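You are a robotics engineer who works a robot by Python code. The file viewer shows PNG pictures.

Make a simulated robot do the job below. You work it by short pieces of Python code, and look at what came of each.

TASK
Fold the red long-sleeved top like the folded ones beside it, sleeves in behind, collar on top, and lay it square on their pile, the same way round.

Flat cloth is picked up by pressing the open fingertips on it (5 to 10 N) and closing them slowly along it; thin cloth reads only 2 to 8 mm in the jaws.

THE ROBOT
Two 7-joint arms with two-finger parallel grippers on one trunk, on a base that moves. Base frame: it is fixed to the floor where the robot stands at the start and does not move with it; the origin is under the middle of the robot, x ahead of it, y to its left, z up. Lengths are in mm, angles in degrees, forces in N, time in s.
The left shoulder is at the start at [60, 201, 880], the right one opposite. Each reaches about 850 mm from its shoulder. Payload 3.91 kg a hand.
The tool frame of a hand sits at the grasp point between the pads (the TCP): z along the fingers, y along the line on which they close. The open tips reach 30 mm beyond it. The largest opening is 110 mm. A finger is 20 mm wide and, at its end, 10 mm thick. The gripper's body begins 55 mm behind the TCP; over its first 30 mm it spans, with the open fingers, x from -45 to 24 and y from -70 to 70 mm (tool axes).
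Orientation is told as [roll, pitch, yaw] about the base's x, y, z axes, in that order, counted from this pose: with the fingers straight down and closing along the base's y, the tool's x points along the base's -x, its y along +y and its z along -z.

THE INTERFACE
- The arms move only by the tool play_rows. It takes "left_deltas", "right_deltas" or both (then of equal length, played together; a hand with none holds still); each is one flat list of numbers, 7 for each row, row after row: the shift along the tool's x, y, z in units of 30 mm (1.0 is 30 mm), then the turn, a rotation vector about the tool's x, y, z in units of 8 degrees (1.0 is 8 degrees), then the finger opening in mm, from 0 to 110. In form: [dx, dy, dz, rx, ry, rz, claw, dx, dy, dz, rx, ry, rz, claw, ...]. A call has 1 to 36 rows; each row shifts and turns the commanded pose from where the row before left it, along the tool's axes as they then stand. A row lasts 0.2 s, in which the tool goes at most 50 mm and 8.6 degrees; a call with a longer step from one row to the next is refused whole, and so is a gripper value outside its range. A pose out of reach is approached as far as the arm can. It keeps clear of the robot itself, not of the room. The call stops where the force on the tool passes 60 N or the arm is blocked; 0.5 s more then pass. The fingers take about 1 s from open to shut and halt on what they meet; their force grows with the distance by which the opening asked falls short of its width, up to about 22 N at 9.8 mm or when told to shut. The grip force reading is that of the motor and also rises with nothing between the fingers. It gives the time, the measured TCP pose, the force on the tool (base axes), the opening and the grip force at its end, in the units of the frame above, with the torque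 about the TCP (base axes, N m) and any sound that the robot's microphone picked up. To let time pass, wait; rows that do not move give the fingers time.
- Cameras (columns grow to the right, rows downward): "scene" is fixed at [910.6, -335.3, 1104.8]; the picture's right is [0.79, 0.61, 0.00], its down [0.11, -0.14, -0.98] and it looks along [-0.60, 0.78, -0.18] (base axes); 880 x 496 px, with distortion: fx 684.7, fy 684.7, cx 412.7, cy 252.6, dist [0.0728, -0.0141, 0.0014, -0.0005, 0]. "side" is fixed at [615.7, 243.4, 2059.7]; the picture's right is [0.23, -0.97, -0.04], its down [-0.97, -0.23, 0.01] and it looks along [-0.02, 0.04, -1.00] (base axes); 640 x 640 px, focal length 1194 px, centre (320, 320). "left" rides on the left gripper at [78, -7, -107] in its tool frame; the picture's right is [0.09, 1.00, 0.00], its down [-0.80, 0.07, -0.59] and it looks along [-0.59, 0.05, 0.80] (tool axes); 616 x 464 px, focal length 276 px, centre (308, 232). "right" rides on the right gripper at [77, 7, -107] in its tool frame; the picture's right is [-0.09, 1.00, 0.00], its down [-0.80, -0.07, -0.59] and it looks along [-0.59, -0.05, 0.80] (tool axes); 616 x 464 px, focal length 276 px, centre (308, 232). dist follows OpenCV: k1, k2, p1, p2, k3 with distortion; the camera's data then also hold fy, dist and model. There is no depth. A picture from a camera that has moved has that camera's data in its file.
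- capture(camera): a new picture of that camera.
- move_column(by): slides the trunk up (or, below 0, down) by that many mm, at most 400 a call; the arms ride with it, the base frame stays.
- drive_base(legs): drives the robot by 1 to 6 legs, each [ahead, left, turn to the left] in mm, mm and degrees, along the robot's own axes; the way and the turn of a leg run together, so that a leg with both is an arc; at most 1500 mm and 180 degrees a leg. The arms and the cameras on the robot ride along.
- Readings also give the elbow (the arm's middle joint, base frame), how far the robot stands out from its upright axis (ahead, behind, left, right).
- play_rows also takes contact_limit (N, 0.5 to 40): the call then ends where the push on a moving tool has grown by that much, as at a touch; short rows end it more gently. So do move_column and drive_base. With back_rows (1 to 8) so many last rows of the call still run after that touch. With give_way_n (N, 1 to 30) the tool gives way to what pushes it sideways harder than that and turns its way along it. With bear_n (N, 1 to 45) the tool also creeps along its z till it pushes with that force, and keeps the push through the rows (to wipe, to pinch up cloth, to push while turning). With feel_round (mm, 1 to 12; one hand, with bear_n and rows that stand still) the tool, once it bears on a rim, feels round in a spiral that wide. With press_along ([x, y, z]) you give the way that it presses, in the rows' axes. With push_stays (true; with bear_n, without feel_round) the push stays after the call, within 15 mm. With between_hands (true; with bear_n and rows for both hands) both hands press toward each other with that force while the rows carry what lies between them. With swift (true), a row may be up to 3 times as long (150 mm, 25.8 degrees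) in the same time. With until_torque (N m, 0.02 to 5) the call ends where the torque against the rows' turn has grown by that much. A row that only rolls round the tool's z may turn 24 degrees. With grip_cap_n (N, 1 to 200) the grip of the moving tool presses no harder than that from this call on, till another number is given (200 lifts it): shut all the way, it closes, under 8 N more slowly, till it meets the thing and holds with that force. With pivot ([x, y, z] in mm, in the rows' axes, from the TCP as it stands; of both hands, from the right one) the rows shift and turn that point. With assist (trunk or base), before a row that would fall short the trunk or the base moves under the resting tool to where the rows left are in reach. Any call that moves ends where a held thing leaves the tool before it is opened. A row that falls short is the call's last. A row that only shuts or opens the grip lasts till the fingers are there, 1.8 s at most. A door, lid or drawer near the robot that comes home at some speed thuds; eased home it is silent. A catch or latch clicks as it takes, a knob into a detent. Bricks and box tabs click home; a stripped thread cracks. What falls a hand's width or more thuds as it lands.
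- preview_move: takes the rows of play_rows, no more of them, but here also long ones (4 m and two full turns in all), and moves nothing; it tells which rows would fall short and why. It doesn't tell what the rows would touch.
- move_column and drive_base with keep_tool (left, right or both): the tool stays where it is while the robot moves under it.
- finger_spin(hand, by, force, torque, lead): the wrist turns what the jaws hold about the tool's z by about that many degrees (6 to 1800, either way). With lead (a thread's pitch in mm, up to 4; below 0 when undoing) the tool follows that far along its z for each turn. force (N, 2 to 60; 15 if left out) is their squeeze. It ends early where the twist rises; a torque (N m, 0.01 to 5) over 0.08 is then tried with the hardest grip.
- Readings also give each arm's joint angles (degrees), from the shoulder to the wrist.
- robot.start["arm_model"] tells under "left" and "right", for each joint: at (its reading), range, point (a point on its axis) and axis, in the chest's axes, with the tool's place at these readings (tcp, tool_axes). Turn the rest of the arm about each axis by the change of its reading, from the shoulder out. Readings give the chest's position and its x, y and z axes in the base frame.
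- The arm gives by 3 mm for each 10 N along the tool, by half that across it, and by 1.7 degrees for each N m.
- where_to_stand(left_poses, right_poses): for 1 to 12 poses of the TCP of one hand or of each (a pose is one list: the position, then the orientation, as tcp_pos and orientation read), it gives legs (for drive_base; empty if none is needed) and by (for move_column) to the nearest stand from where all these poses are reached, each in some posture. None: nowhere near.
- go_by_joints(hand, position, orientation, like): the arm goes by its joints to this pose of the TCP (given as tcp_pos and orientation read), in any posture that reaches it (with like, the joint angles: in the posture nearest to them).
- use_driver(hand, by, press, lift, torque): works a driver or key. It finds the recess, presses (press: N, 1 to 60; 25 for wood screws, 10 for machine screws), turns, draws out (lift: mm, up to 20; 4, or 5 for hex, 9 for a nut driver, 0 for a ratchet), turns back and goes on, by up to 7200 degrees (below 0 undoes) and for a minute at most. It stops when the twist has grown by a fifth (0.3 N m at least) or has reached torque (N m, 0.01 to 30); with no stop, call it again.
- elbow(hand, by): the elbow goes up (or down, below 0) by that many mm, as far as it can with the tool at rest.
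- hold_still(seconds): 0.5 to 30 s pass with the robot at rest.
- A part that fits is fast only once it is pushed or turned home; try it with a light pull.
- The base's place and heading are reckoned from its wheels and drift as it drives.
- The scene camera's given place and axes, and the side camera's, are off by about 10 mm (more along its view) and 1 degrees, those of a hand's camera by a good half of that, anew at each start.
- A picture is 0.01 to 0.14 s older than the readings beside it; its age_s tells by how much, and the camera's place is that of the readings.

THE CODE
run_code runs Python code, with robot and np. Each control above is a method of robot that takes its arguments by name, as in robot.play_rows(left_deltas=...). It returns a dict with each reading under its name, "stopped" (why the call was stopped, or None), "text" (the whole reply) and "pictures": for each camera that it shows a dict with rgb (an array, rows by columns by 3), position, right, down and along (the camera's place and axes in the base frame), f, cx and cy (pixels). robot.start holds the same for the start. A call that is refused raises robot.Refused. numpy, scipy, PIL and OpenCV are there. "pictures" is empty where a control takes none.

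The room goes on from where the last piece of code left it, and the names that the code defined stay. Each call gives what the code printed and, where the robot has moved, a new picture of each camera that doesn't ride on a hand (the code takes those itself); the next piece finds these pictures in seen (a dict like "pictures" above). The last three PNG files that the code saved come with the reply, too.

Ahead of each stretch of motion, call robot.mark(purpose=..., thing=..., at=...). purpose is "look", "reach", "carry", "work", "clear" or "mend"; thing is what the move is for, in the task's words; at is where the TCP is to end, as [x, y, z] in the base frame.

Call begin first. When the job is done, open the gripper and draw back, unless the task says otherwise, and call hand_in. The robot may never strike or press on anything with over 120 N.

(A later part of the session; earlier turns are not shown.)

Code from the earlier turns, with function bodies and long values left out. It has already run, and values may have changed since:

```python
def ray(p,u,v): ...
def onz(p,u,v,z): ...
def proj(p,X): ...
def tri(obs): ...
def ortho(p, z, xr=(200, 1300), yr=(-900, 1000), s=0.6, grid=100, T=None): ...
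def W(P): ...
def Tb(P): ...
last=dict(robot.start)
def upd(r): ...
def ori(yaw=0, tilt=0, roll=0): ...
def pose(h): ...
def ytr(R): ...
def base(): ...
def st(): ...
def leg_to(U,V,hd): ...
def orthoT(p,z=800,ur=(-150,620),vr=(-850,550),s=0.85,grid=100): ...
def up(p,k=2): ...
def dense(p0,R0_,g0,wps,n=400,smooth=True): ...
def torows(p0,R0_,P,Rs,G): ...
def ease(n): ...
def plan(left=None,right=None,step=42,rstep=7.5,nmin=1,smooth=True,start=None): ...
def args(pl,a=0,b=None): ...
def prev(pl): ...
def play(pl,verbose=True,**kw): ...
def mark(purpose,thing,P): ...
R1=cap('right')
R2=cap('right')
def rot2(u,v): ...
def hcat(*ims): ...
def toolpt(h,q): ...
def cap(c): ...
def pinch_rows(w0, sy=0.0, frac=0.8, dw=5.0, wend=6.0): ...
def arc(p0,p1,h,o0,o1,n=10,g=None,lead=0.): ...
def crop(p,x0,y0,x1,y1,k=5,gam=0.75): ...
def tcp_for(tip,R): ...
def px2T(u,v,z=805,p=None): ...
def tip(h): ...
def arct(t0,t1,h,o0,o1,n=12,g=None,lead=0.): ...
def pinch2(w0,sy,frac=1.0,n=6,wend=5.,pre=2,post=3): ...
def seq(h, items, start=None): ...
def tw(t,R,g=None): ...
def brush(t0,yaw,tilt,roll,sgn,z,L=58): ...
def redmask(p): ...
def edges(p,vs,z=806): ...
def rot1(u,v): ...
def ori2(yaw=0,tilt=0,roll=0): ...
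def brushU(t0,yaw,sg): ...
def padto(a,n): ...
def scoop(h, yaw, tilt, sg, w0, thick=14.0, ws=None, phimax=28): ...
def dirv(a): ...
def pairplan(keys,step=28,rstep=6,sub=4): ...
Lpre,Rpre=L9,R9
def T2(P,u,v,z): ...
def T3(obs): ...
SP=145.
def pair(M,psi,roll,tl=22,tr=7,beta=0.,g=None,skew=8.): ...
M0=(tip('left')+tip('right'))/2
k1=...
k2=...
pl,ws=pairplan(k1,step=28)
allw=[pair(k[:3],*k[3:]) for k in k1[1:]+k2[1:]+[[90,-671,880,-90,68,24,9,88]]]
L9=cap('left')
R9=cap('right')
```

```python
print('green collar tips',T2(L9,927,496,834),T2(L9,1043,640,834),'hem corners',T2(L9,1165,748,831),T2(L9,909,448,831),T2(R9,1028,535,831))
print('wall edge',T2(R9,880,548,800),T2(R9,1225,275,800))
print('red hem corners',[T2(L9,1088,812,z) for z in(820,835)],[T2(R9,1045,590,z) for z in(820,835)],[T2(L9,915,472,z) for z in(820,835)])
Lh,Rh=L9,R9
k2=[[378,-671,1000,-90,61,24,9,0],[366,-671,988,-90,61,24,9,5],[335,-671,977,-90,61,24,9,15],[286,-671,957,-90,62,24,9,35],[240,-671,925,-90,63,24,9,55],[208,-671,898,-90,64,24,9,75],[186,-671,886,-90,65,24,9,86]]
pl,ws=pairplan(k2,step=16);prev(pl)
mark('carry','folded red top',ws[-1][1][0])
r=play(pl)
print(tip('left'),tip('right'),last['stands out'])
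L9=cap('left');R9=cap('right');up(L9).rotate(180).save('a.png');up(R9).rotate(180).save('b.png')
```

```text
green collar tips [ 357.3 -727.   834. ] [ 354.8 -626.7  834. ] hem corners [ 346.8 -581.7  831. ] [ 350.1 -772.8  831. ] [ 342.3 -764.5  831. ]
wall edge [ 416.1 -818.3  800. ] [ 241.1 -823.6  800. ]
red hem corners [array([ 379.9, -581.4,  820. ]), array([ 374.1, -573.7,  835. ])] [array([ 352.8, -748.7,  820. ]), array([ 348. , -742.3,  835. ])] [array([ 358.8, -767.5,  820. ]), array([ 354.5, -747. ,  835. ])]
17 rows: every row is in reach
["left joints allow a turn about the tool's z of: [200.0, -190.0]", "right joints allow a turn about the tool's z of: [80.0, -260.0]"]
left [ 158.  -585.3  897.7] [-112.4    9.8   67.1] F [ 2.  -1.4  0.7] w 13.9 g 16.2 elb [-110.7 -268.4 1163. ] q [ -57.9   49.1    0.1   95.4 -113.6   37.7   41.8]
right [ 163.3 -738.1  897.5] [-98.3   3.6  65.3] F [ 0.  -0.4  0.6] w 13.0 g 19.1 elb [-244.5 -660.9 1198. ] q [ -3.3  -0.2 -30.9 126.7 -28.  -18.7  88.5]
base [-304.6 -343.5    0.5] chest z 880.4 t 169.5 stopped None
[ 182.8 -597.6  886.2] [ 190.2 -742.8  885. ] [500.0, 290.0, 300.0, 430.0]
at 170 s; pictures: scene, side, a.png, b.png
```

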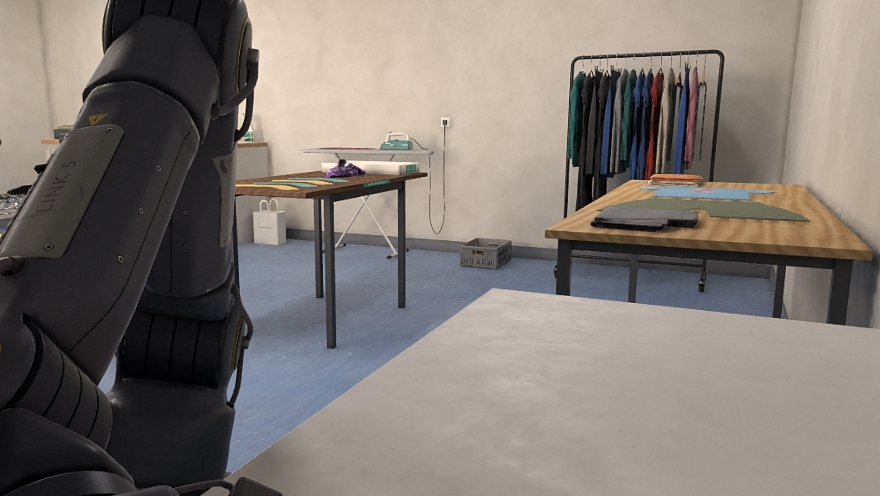

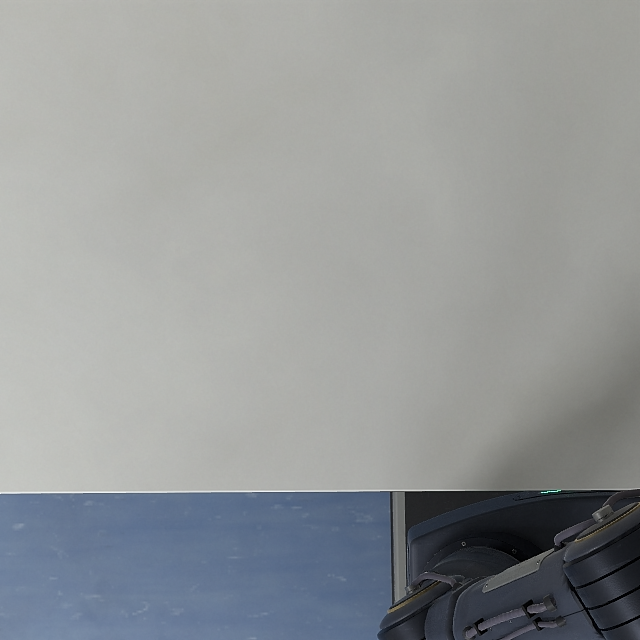

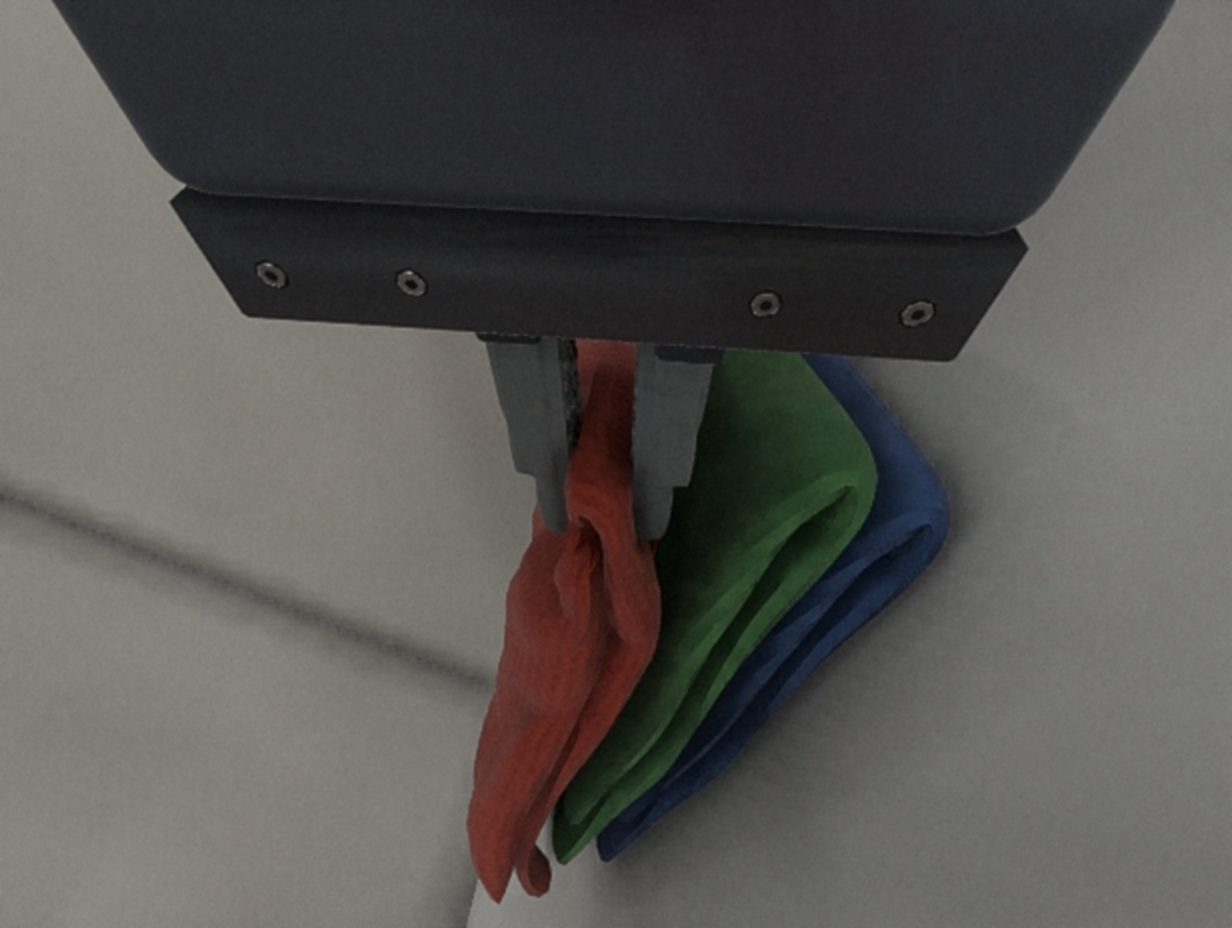

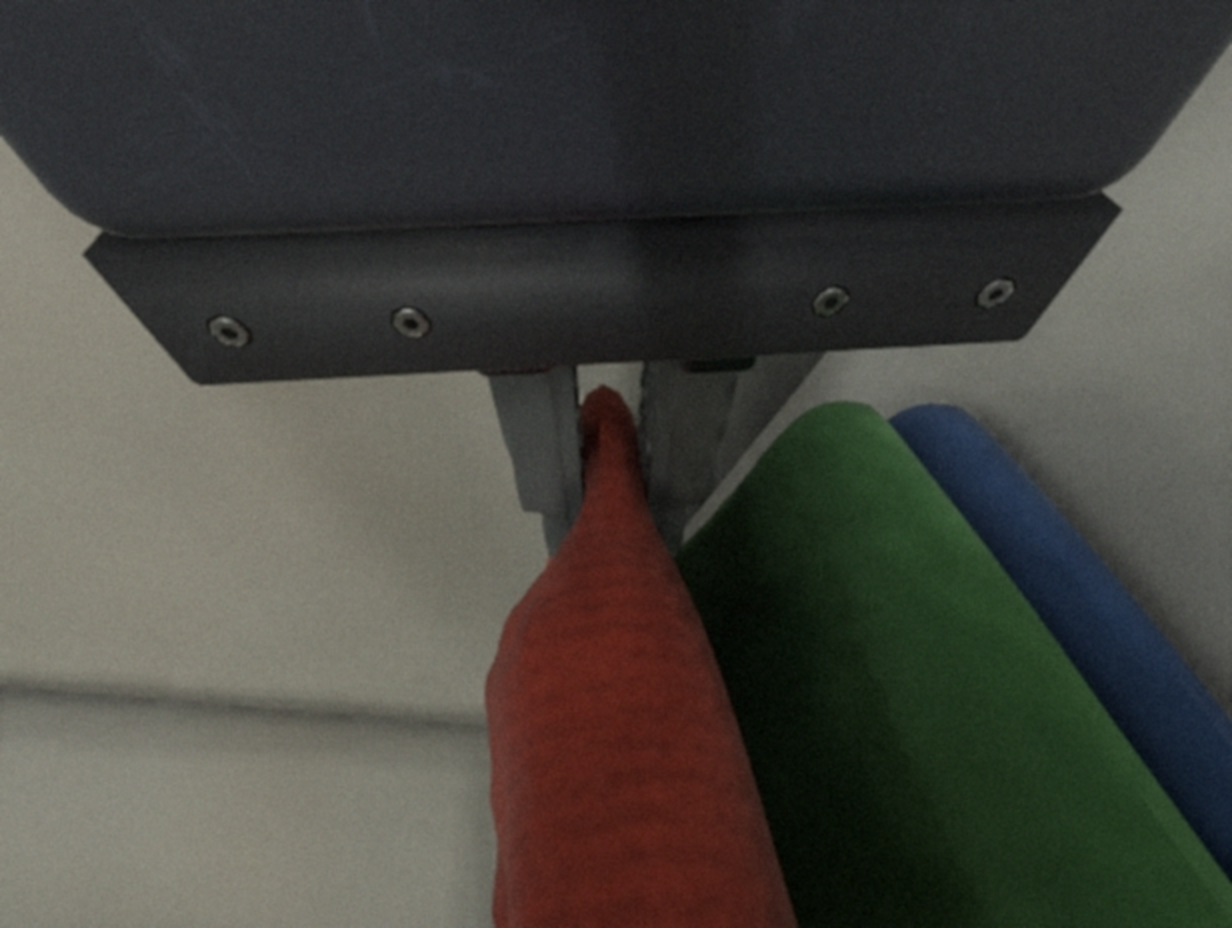

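```python
print('far-left',T3([(L9,*rot2(563,863)),(Lh,*rot2(1165,748))]))
print('near-left',[T2(L9,868,487,z) for z in(840,845,850)],'blue',[T2(L9,942,522,z) for z in(812,817,822)])
print('near edge L',[T2(L9,800,355,z) for z in(845,850)],'R',[T2(R9,875,408,z) for z in(845,850)],[T2(R9,1225,880,z) for z in(845,850)])
print('near-right',[T2(R9,840,402,z) for z in(845,850,855)])
print('green left edge',[T2(L9,720,690,z) for z in(830,835,840)])
print('red shoulder',[T2(L9,498,903,z) for z in(835,840,845,850)],'hem',[T2(L9,540,895,z) for z in(825,830,835)])
print('red side at grip',[T2(L9,590,525,z) for z in(880,888,895)], Tb(L9['position']))
crop(L9,230,0,400,230,4).rotate(180).save('a.png')
```

```text
far-left (array([ 348.2, -586.8,  824.5]), [array([-0.2, -2.2]), array([1.7, 2.7])])
near-left [array([ 137.2, -582.1,  840. ]), array([ 134.7, -574.5,  845. ]), array([ 132.3, -567. ,  850. ])] blue [array([ 139.2, -590.2,  812. ]), array([ 137.3, -584.3,  817. ]), array([ 135.4, -578.4,  822. ])]
near edge L [array([ 130.7, -654.6,  845. ]), array([ 128.5, -641.3,  850. ])] R [array([ 128.9, -741.4,  845. ]), array([ 126.5, -736.5,  850. ])] [array([ 125.9, -649.9,  845. ]), array([ 123.7, -649.7,  850. ])]
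near-right [array([ 135.6, -751.7,  845. ]), array([ 132.9, -746.3,  850. ]), array([ 130.2, -740.8,  855. ])]
green left edge [array([ 216.9, -584.3,  830. ]), array([ 210.1, -577.5,  835. ]), array([ 203.2, -570.7,  840. ])]
red shoulder [array([ 400.7, -588.8,  835. ]), array([ 382. , -581.3,  840. ]), array([ 363.3, -573.8,  845. ]), array([ 344.6, -566.4,  850. ])] hem [array([ 371.5, -584.6,  825. ]), array([ 356.5, -578.2,  830. ]), array([ 341.5, -571.7,  835. ])]
red side at grip [array([ 220.2, -639.8,  880. ]), array([ 193.1, -601.2,  888. ]), array([ 169.3, -567.4,  895. ])] [  99.7 -468.2  915.6]
at 170 s; pictures: a.png
```

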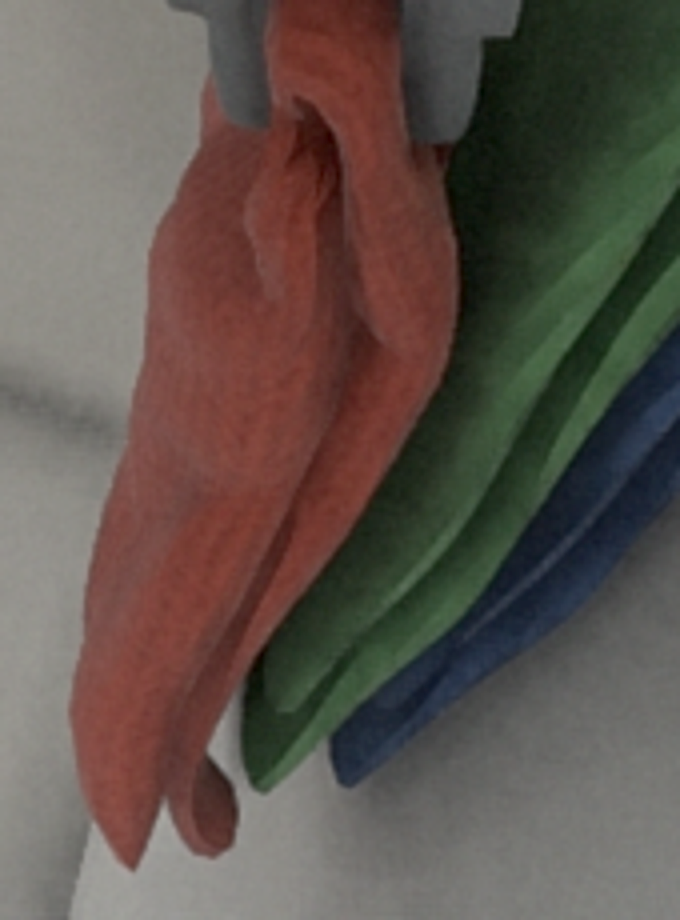

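```python
k3=[[186.4,-670.4,885.6,-90,65,24,9,86],[176,-672,881,-90,66,24,9,88],[166,-673,877,-90,67,24,9,90]]
pl,ws=pairplan(k3,step=8)
mark('carry','folded red top',ws[-1][1][0])
r=play(pl);print(tip('left'),tip('right'))
L9=cap('left');R9=cap('right');hcat(up(L9,1).rotate(180),up(R9,1).rotate(180)).save('a.png')
print('red shoulder',[T2(L9,u,v,z) for u,v,z in[]])
crop(L9,200,0,400,230,4).rotate(180).save('b.png')
```

```text
["left joints allow a turn about the tool's z of: [170.0, -180.0]", "right joints allow a turn about the tool's z of: [80.0, -260.0]"]
left [ 136.5 -588.   888. ] [-112.3    9.2   68.8] F [ 2.2 -1.6  1. ] w 13.9 g 16.2 elb [-117.  -277.2 1162. ] q [ -60.1   49.9    0.7   98.4 -116.5   42.4   46.8]
right [ 143.5 -740.2  888.5] [-98.2   3.9  67.4] F [ 0.  -0.4  0.9] w 13.0 g 18.4 elb [-250.8 -661.4 1198. ] q [ -1.3  -1.3 -32.8 130.8 -32.5 -25.   90. ]
base [-304.6 -343.5    0.5] chest z 880.4 t 171.2 stopped None
[ 161.8 -600.2  877.3] [ 170.8 -745.   877. ]
red shoulder []
at 172 s; pictures: scene, side, a.png, b.png
```

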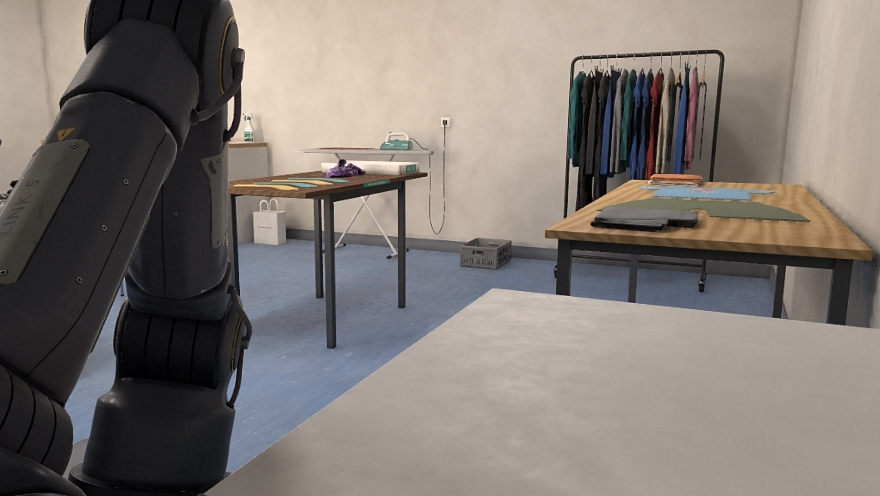

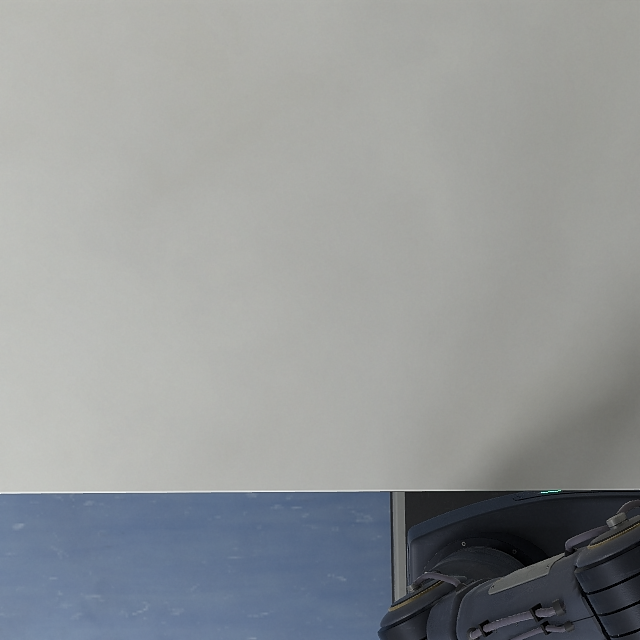

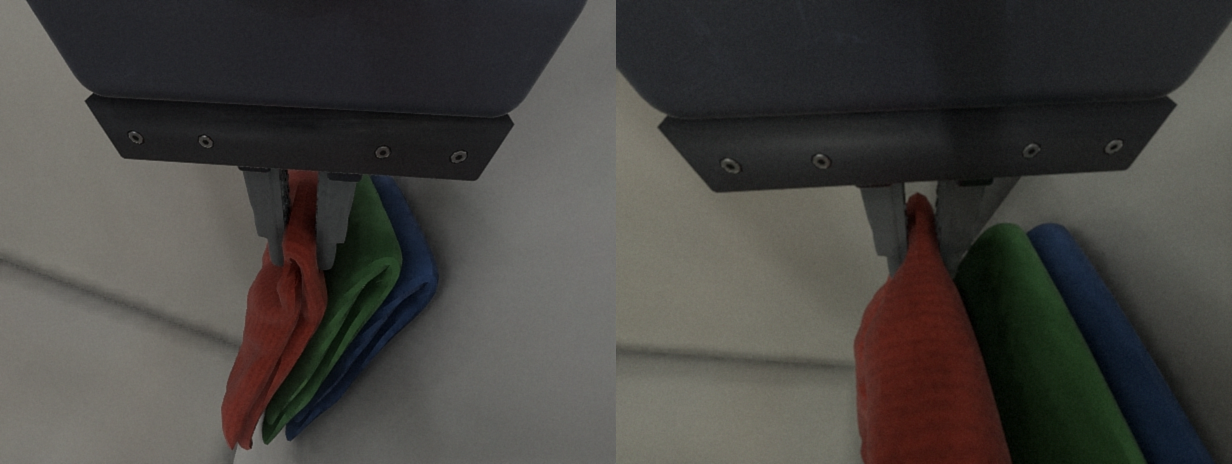

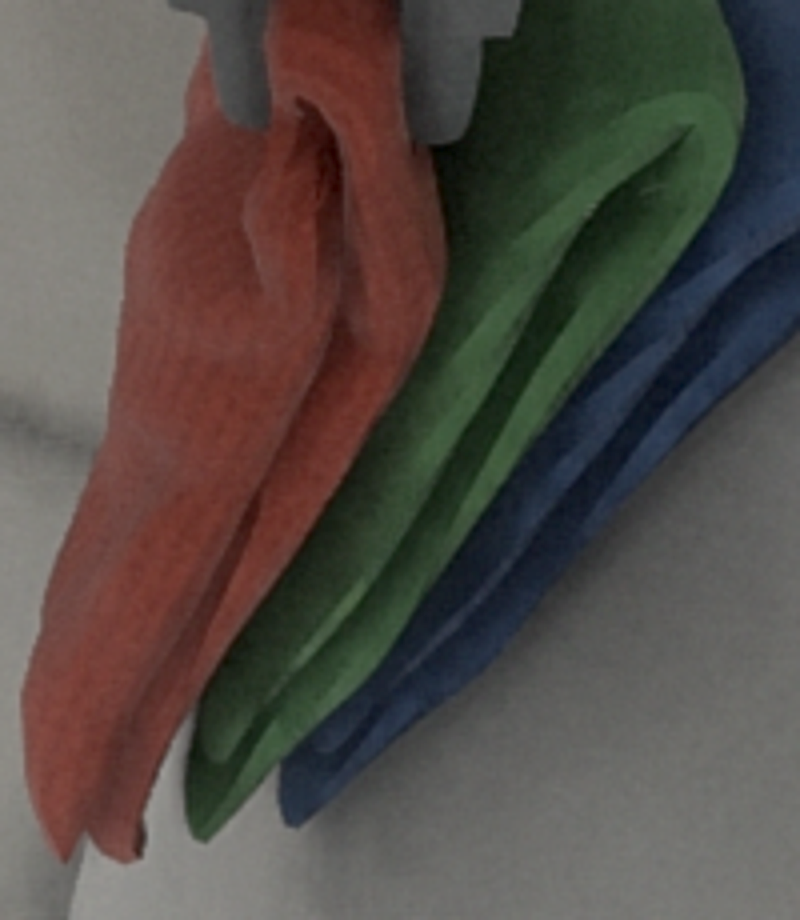

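```python
pl={}
for h in('left','right'):
    p,R=pose(h);t0=tip(h);y=R.apply([0,1,0]);it=[]
    for g,back,dz in[(22,0,0),(30,0,0),(38,0,0),(38,5,0),(38,14,0),(38,25,0),(38,37,0),(38,50,-1),(38,63,0),(38,76,6),(38,84,18)]:
        it.append((t0+y*(g-14)/2+[-back,0.12*back,dz],R,g))
    pl[h]=seq(h,it)[0]
prev(pl)
mark('clear','folded red top',pose('right')[0]+[-80,10,29])
r=play(pl);print(tip('left'),tip('right'))
L9=cap('left');R9=cap('right');up(L9).rotate(180).save('a.png');up(R9).rotate(180).save('b.png')
```

```text
11 rows: every row is in reach
["left joints allow a turn about the tool's z of: [220.0, -130.0]", "right joints allow a turn about the tool's z of: [210.0, -300.0]"]
left [  56.4 -578.8  916.8] [-112.2    8.9   68.9] F [ 1.3 -1.3  1. ] w 37.8 g 0.1 elb [-158.1 -255.8 1187. ] q [ -67.6   42.8    4.4  106.1 -107.    49.7   43.7]
right [  63.1 -730.5  917.9] [-98.2   3.6  67.6] F [-0.3 -0.7  1.1] w 38.1 g 0.1 elb [-381.8 -658.3 1168. ] q [ -2.6 -24.3 -32.8 139.6 -32.7 -11.   82. ]
base [-304.6 -343.5    0.5] chest z 880.7 t 178.4 stopped None
[  81.7 -591.   906.1] [  90.4 -735.2  906.5]
at 178 s; pictures: scene, side, a.png, b.png
```

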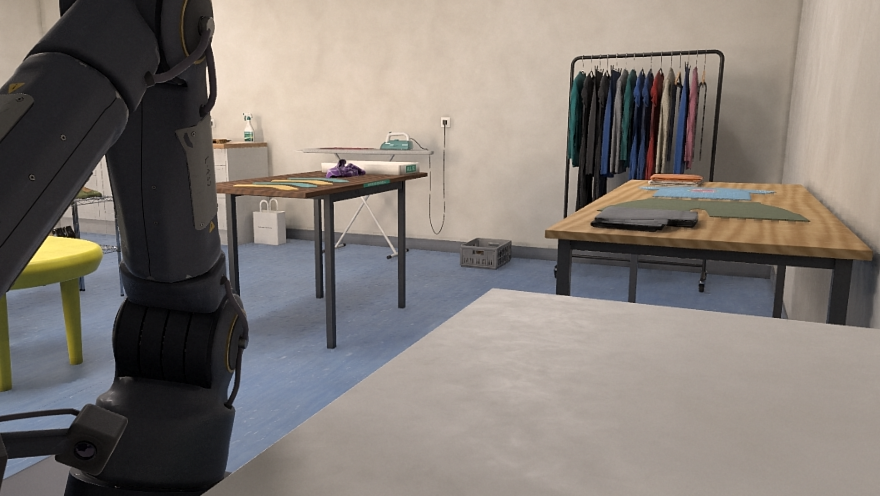

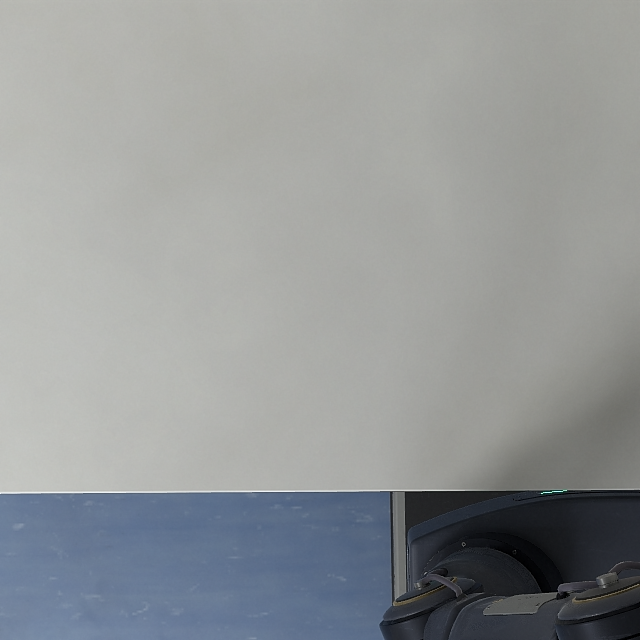

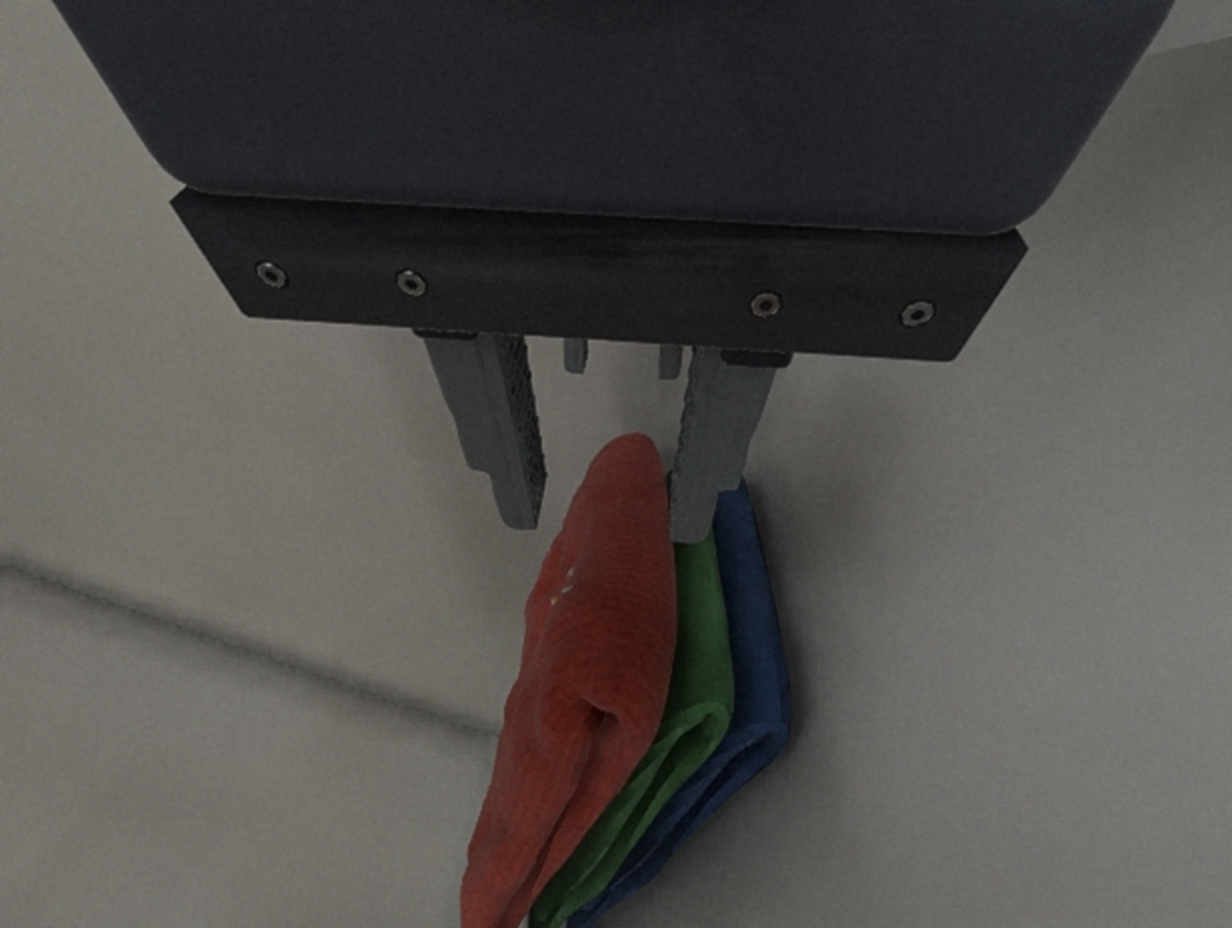

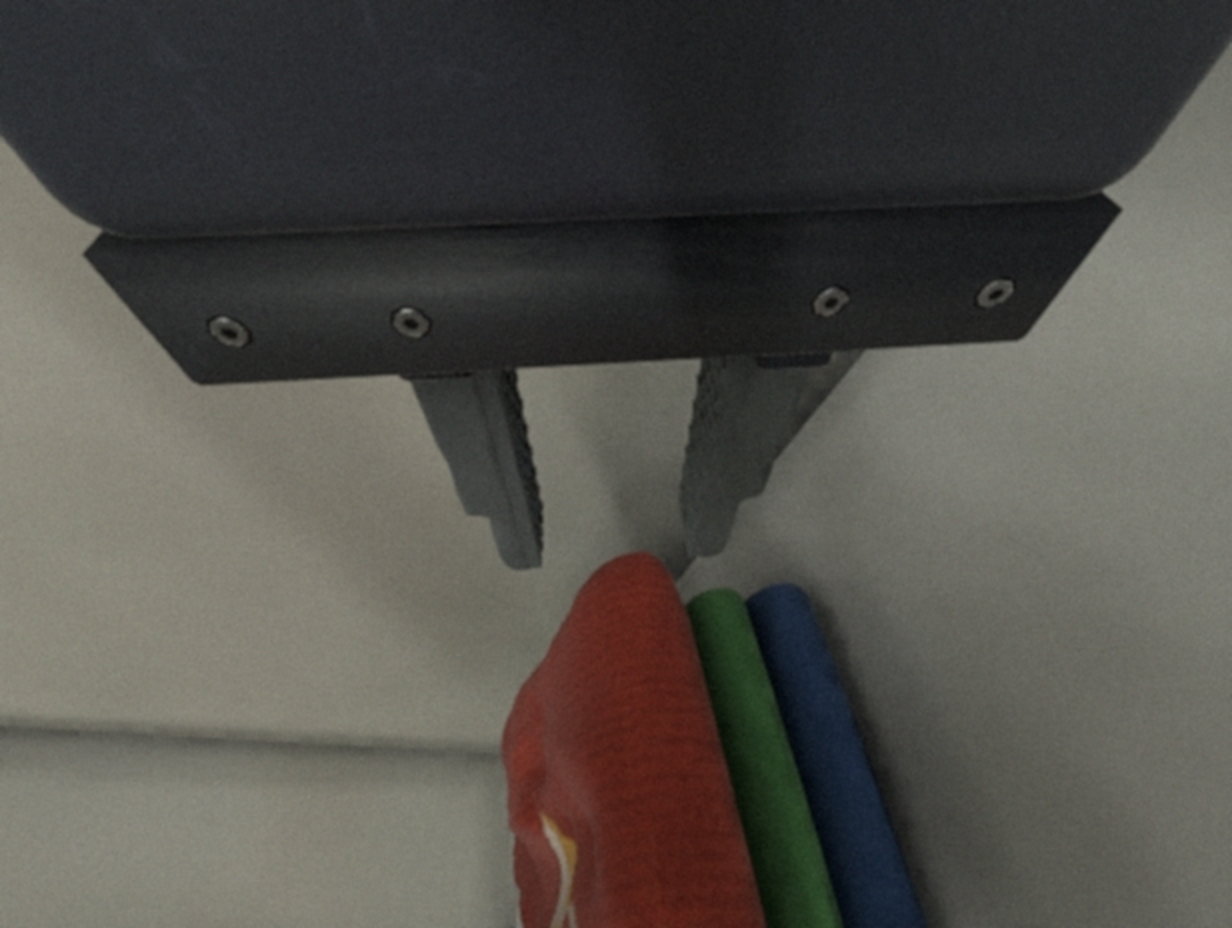

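```python
Pr=[222,-640,1065];Pl=[70,-390,1030]
pl=plan(right=[([70,-715,975],ori2(-90,7,55),70),([130,-675,1045],ori2(-90,3,30),100),(Pr,ori2(-90,0,10),110)],
        left=[([50,-520,970],ori2(-88,22,52),70),([55,-440,1015],ori2(-80,18,32),100),(Pl,ori2(-70,14,18),110)]);prev(pl)
mark('clear','folded red top',Pr)
r=play(pl);print(last['stands out'])
L9=cap('left');R9=cap('right');up(R9).rotate(180).save('a.png');up(L9).rotate(180).save('c.png')
orthoT(R9,z=865,ur=(80,400),vr=(-830,-510),s=2.6,grid=20).save('b.png')
```

```text
10 rows: every row is in reach
["left joints allow a turn about the tool's z of: [170.0, -190.0]", "right joints allow a turn about the tool's z of: [80.0, -270.0]"]
left [  70.6 -389.3 1029.8] [-74.4  13.4  18.1] F [ 0.3 -0.5  0.3] w 108.5 g 0.0 elb [-171.1  -98.3 1207. ] q [-43.2  18.   13.4  87.2 -29.1  74.7 -12.9]
right [ 222.4 -639.  1064.2] [-90.2   0.1   9.8] F [-0.3 -0.1  0.3] w 110.0 g 0.0 elb [-113.1 -645.6 1176. ] q [ -2.5  22.7   5.5  51.7 -23.4  97.2  91.6]
base [-304.7 -343.5    0.5] chest z 880.7 t 180.9 stopped None
[600.0, 290.0, 320.0, 370.0]
at 181 s; pictures: scene, side, a.png, c.png, b.png
```

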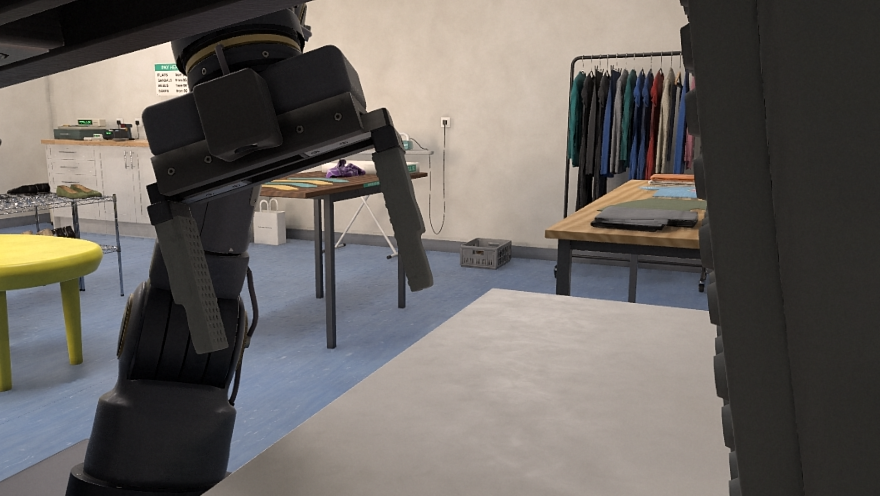

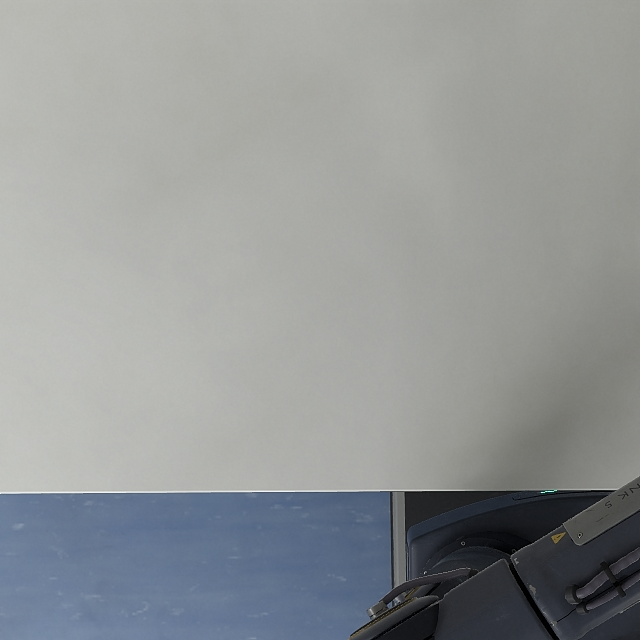

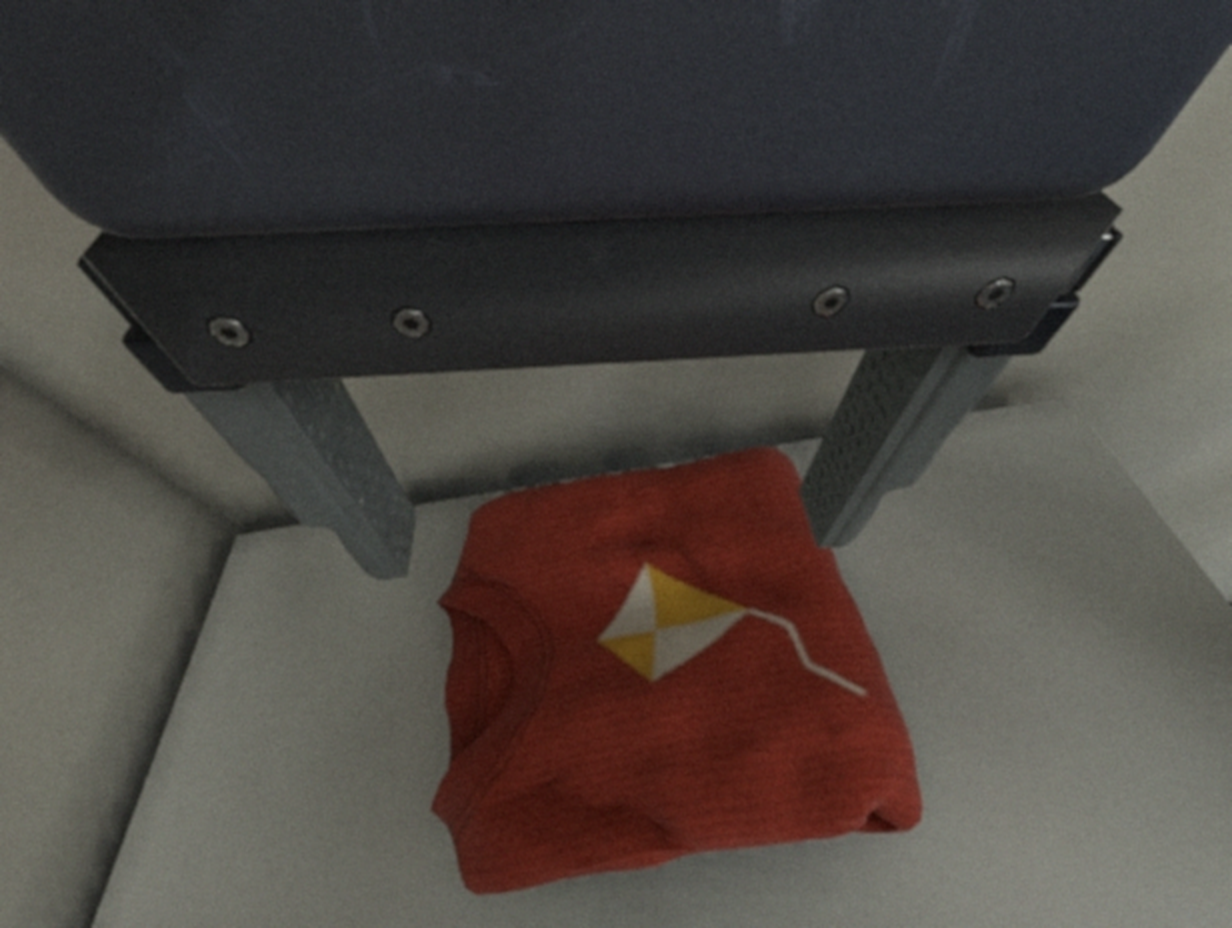

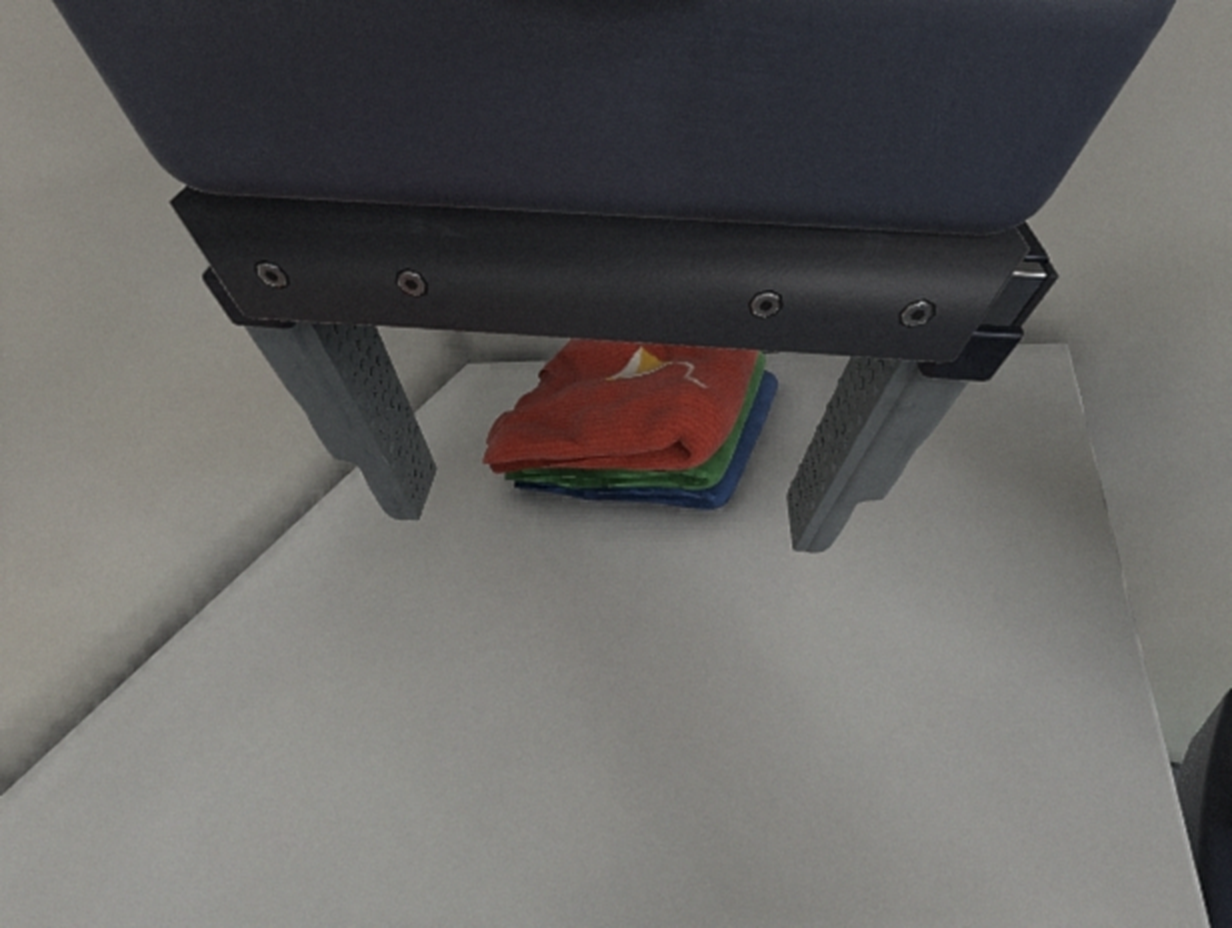

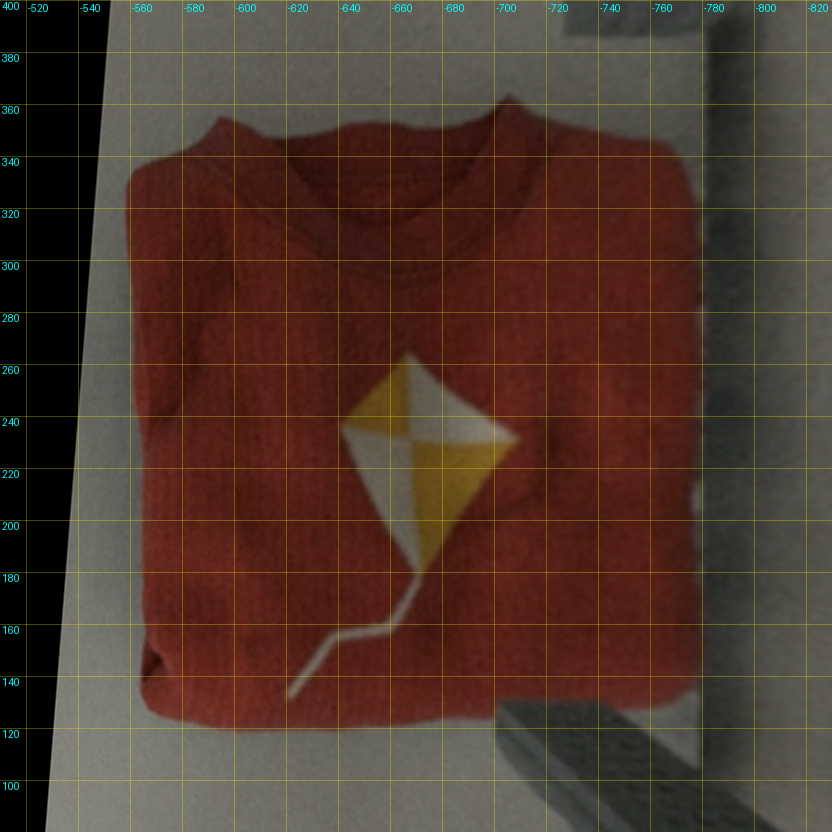

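```python
for nm,a,b in[('tail',(865,694),(706,387)),('kite top',(598,642),(606,380)),('kite right',(647,563),(641,347)),('kite bottom',(748,610),(666,362)),('near-left',(915,826),(692,468)),('left shoulder',(472,890),(484,461)),('collar tip L',(431,809),(503,413)),('collar tip R',(439,603),(538,375))]:
    print(nm,T3([(R9,*rot2(*a)),(L9,*rot2(*b))]))
print('pile now: green far-left',T2(L9,504,477,827),'blue near-left',T2(L9,722,503,815))
hcat(crop(L9,210,190,390,305,5).rotate(180)).save('a.png');crop(R9,140,5,420,255,4).rotate(180).save('b.png')
```

```text
tail (array([ 141.4, -613.7,  896.8]), [array([ 1. , -1.2]), array([-0.8,  0.5])])
kite top (array([ 261.8, -666.3,  868.3]), [array([-1.3,  1.3]), array([ 1. , -0.5])])
kite right (array([ 231.1, -698.6,  884.1]), [array([ 1.4, -1.6]), array([-1.2,  0.7])])
kite bottom (array([ 185.6, -657.2,  894.6]), [array([ 3.4, -4.2]), array([-2.8,  2. ])])
near-left (array([ 136. , -562. ,  869.4]), [array([ 4.1, -5.6]), array([-3.8,  2.2])])
left shoulder (array([ 333.9, -560.8,  857.6]), [array([-0.3,  0.3]), array([ 0.2, -0. ])])
collar tip L (array([ 340. , -598.8,  879.2]), [array([-8.8,  7.5]), array([ 5.4, -0.6])])
collar tip R (array([ 371.8, -712.1,  848. ]), [array([ 1. , -0.9]), array([-0.7,  0.2])])
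pile now: green far-left [ 336.4 -574.1  827. ] blue near-left [ 135.2 -579.9  815. ]
at 181 s; pictures: a.png, b.png
```

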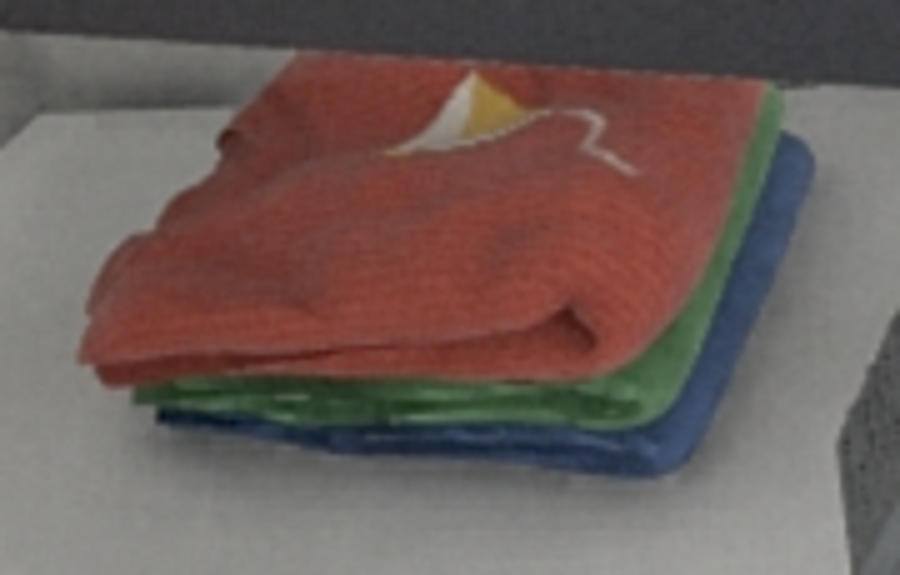

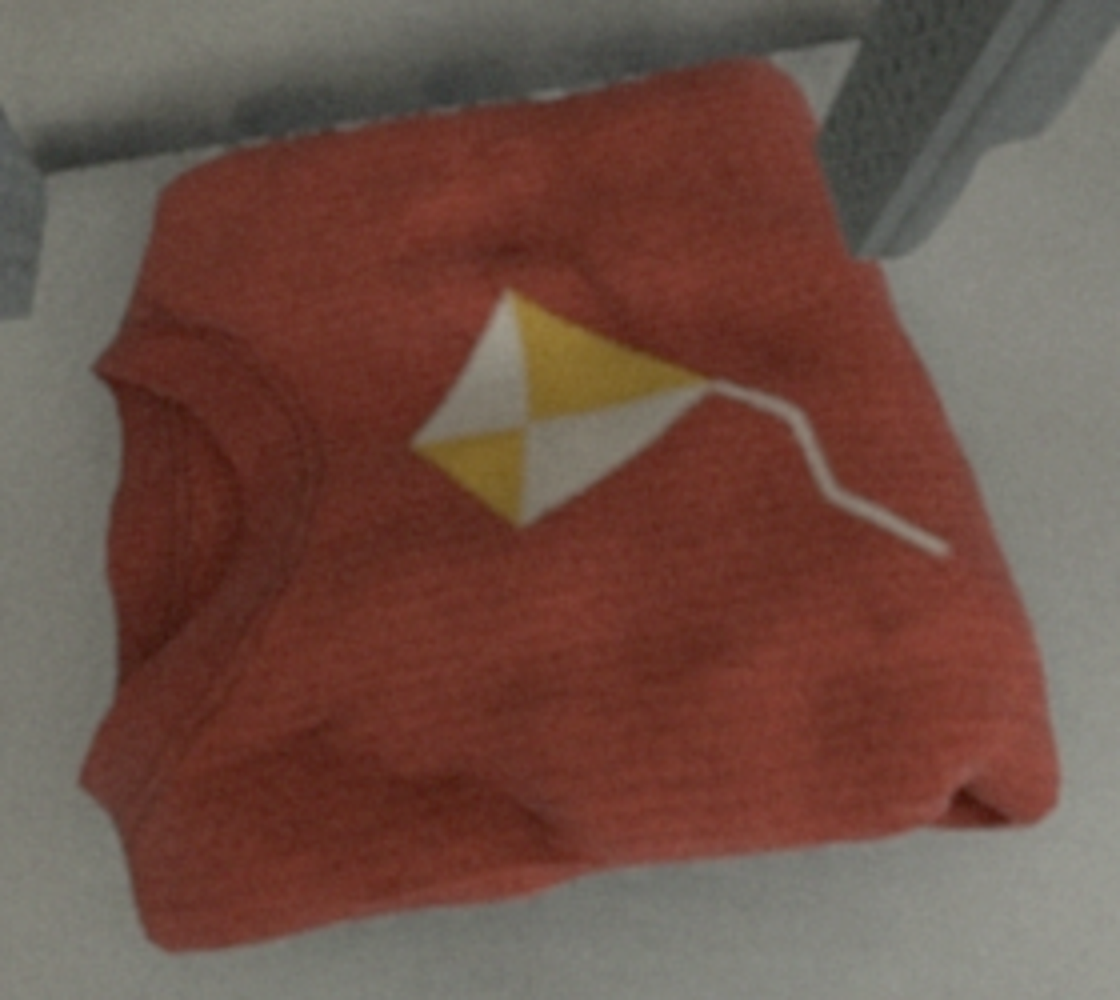

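```python
Pr=[70,-620,1075]
pl=plan(right=[(Pr,ori2(-84,2,16),110)]);prev(pl)
mark('clear','folded red top',Pr)
r=play(pl)
L9=cap('left');R9=cap('right');hcat(up(L9,1).rotate(180),up(R9,1).rotate(180)).save('a.png')
```

```text
5 rows: every row is in reach
["right joints allow a turn about the tool's z of: [80.0, -270.0]"]
left [  71.  -389.6 1029.6] [-74.5  13.4  18.1] F [ 0.3 -0.4  0.5] w 108.5 g 0.0 elb [-170.4  -99.5 1207. ] q [-43.1  18.1  13.4  87.1 -29.1  74.6 -13. ]
right [  70.8 -621.  1074.5] [-84.6   2.   16. ] F [-0.1 -0.3  0.3] w 110.0 g 0.1 elb [-286.4 -664.1 1195. ] q [ -4.9  -7.4   7.6  86.6 -22.1  88.4  92.6]
base [-304.6 -343.5    0.5] chest z 880.7 t 182.5 stopped None
at 182 s; pictures: scene, side, a.png
```

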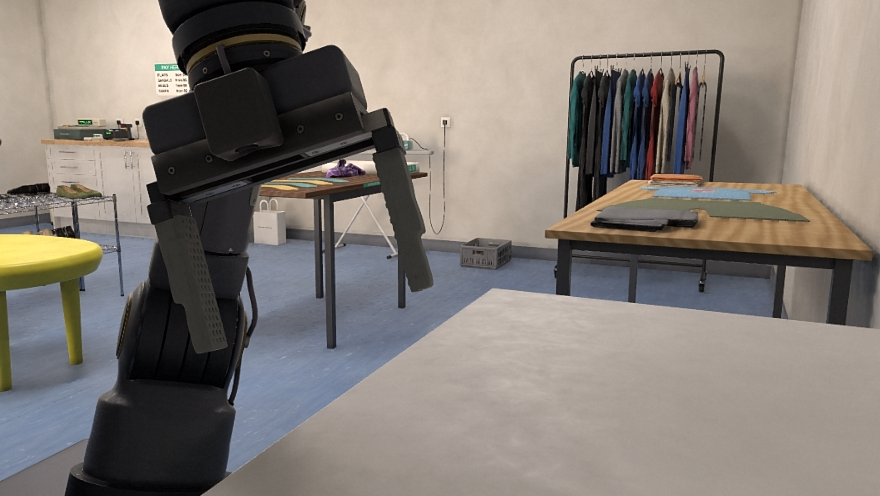

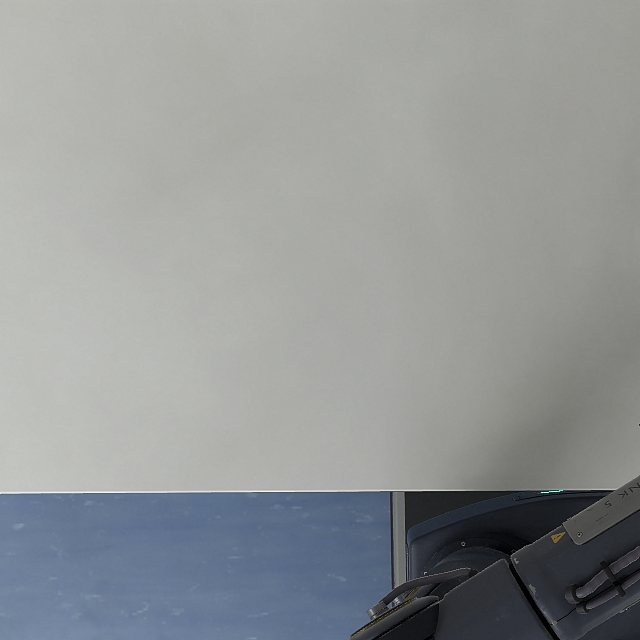

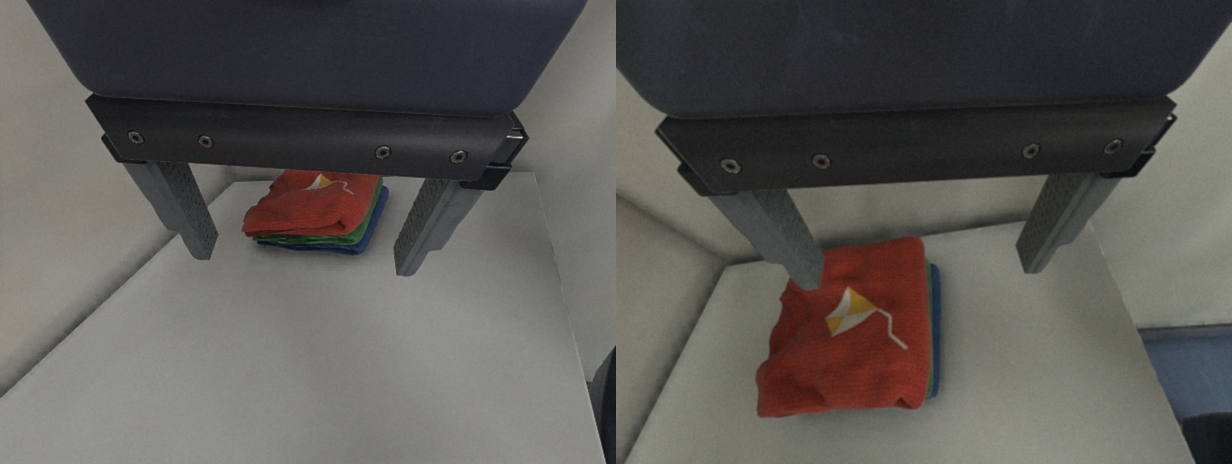

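Request:
hand_in()

```text
Handed in.
```

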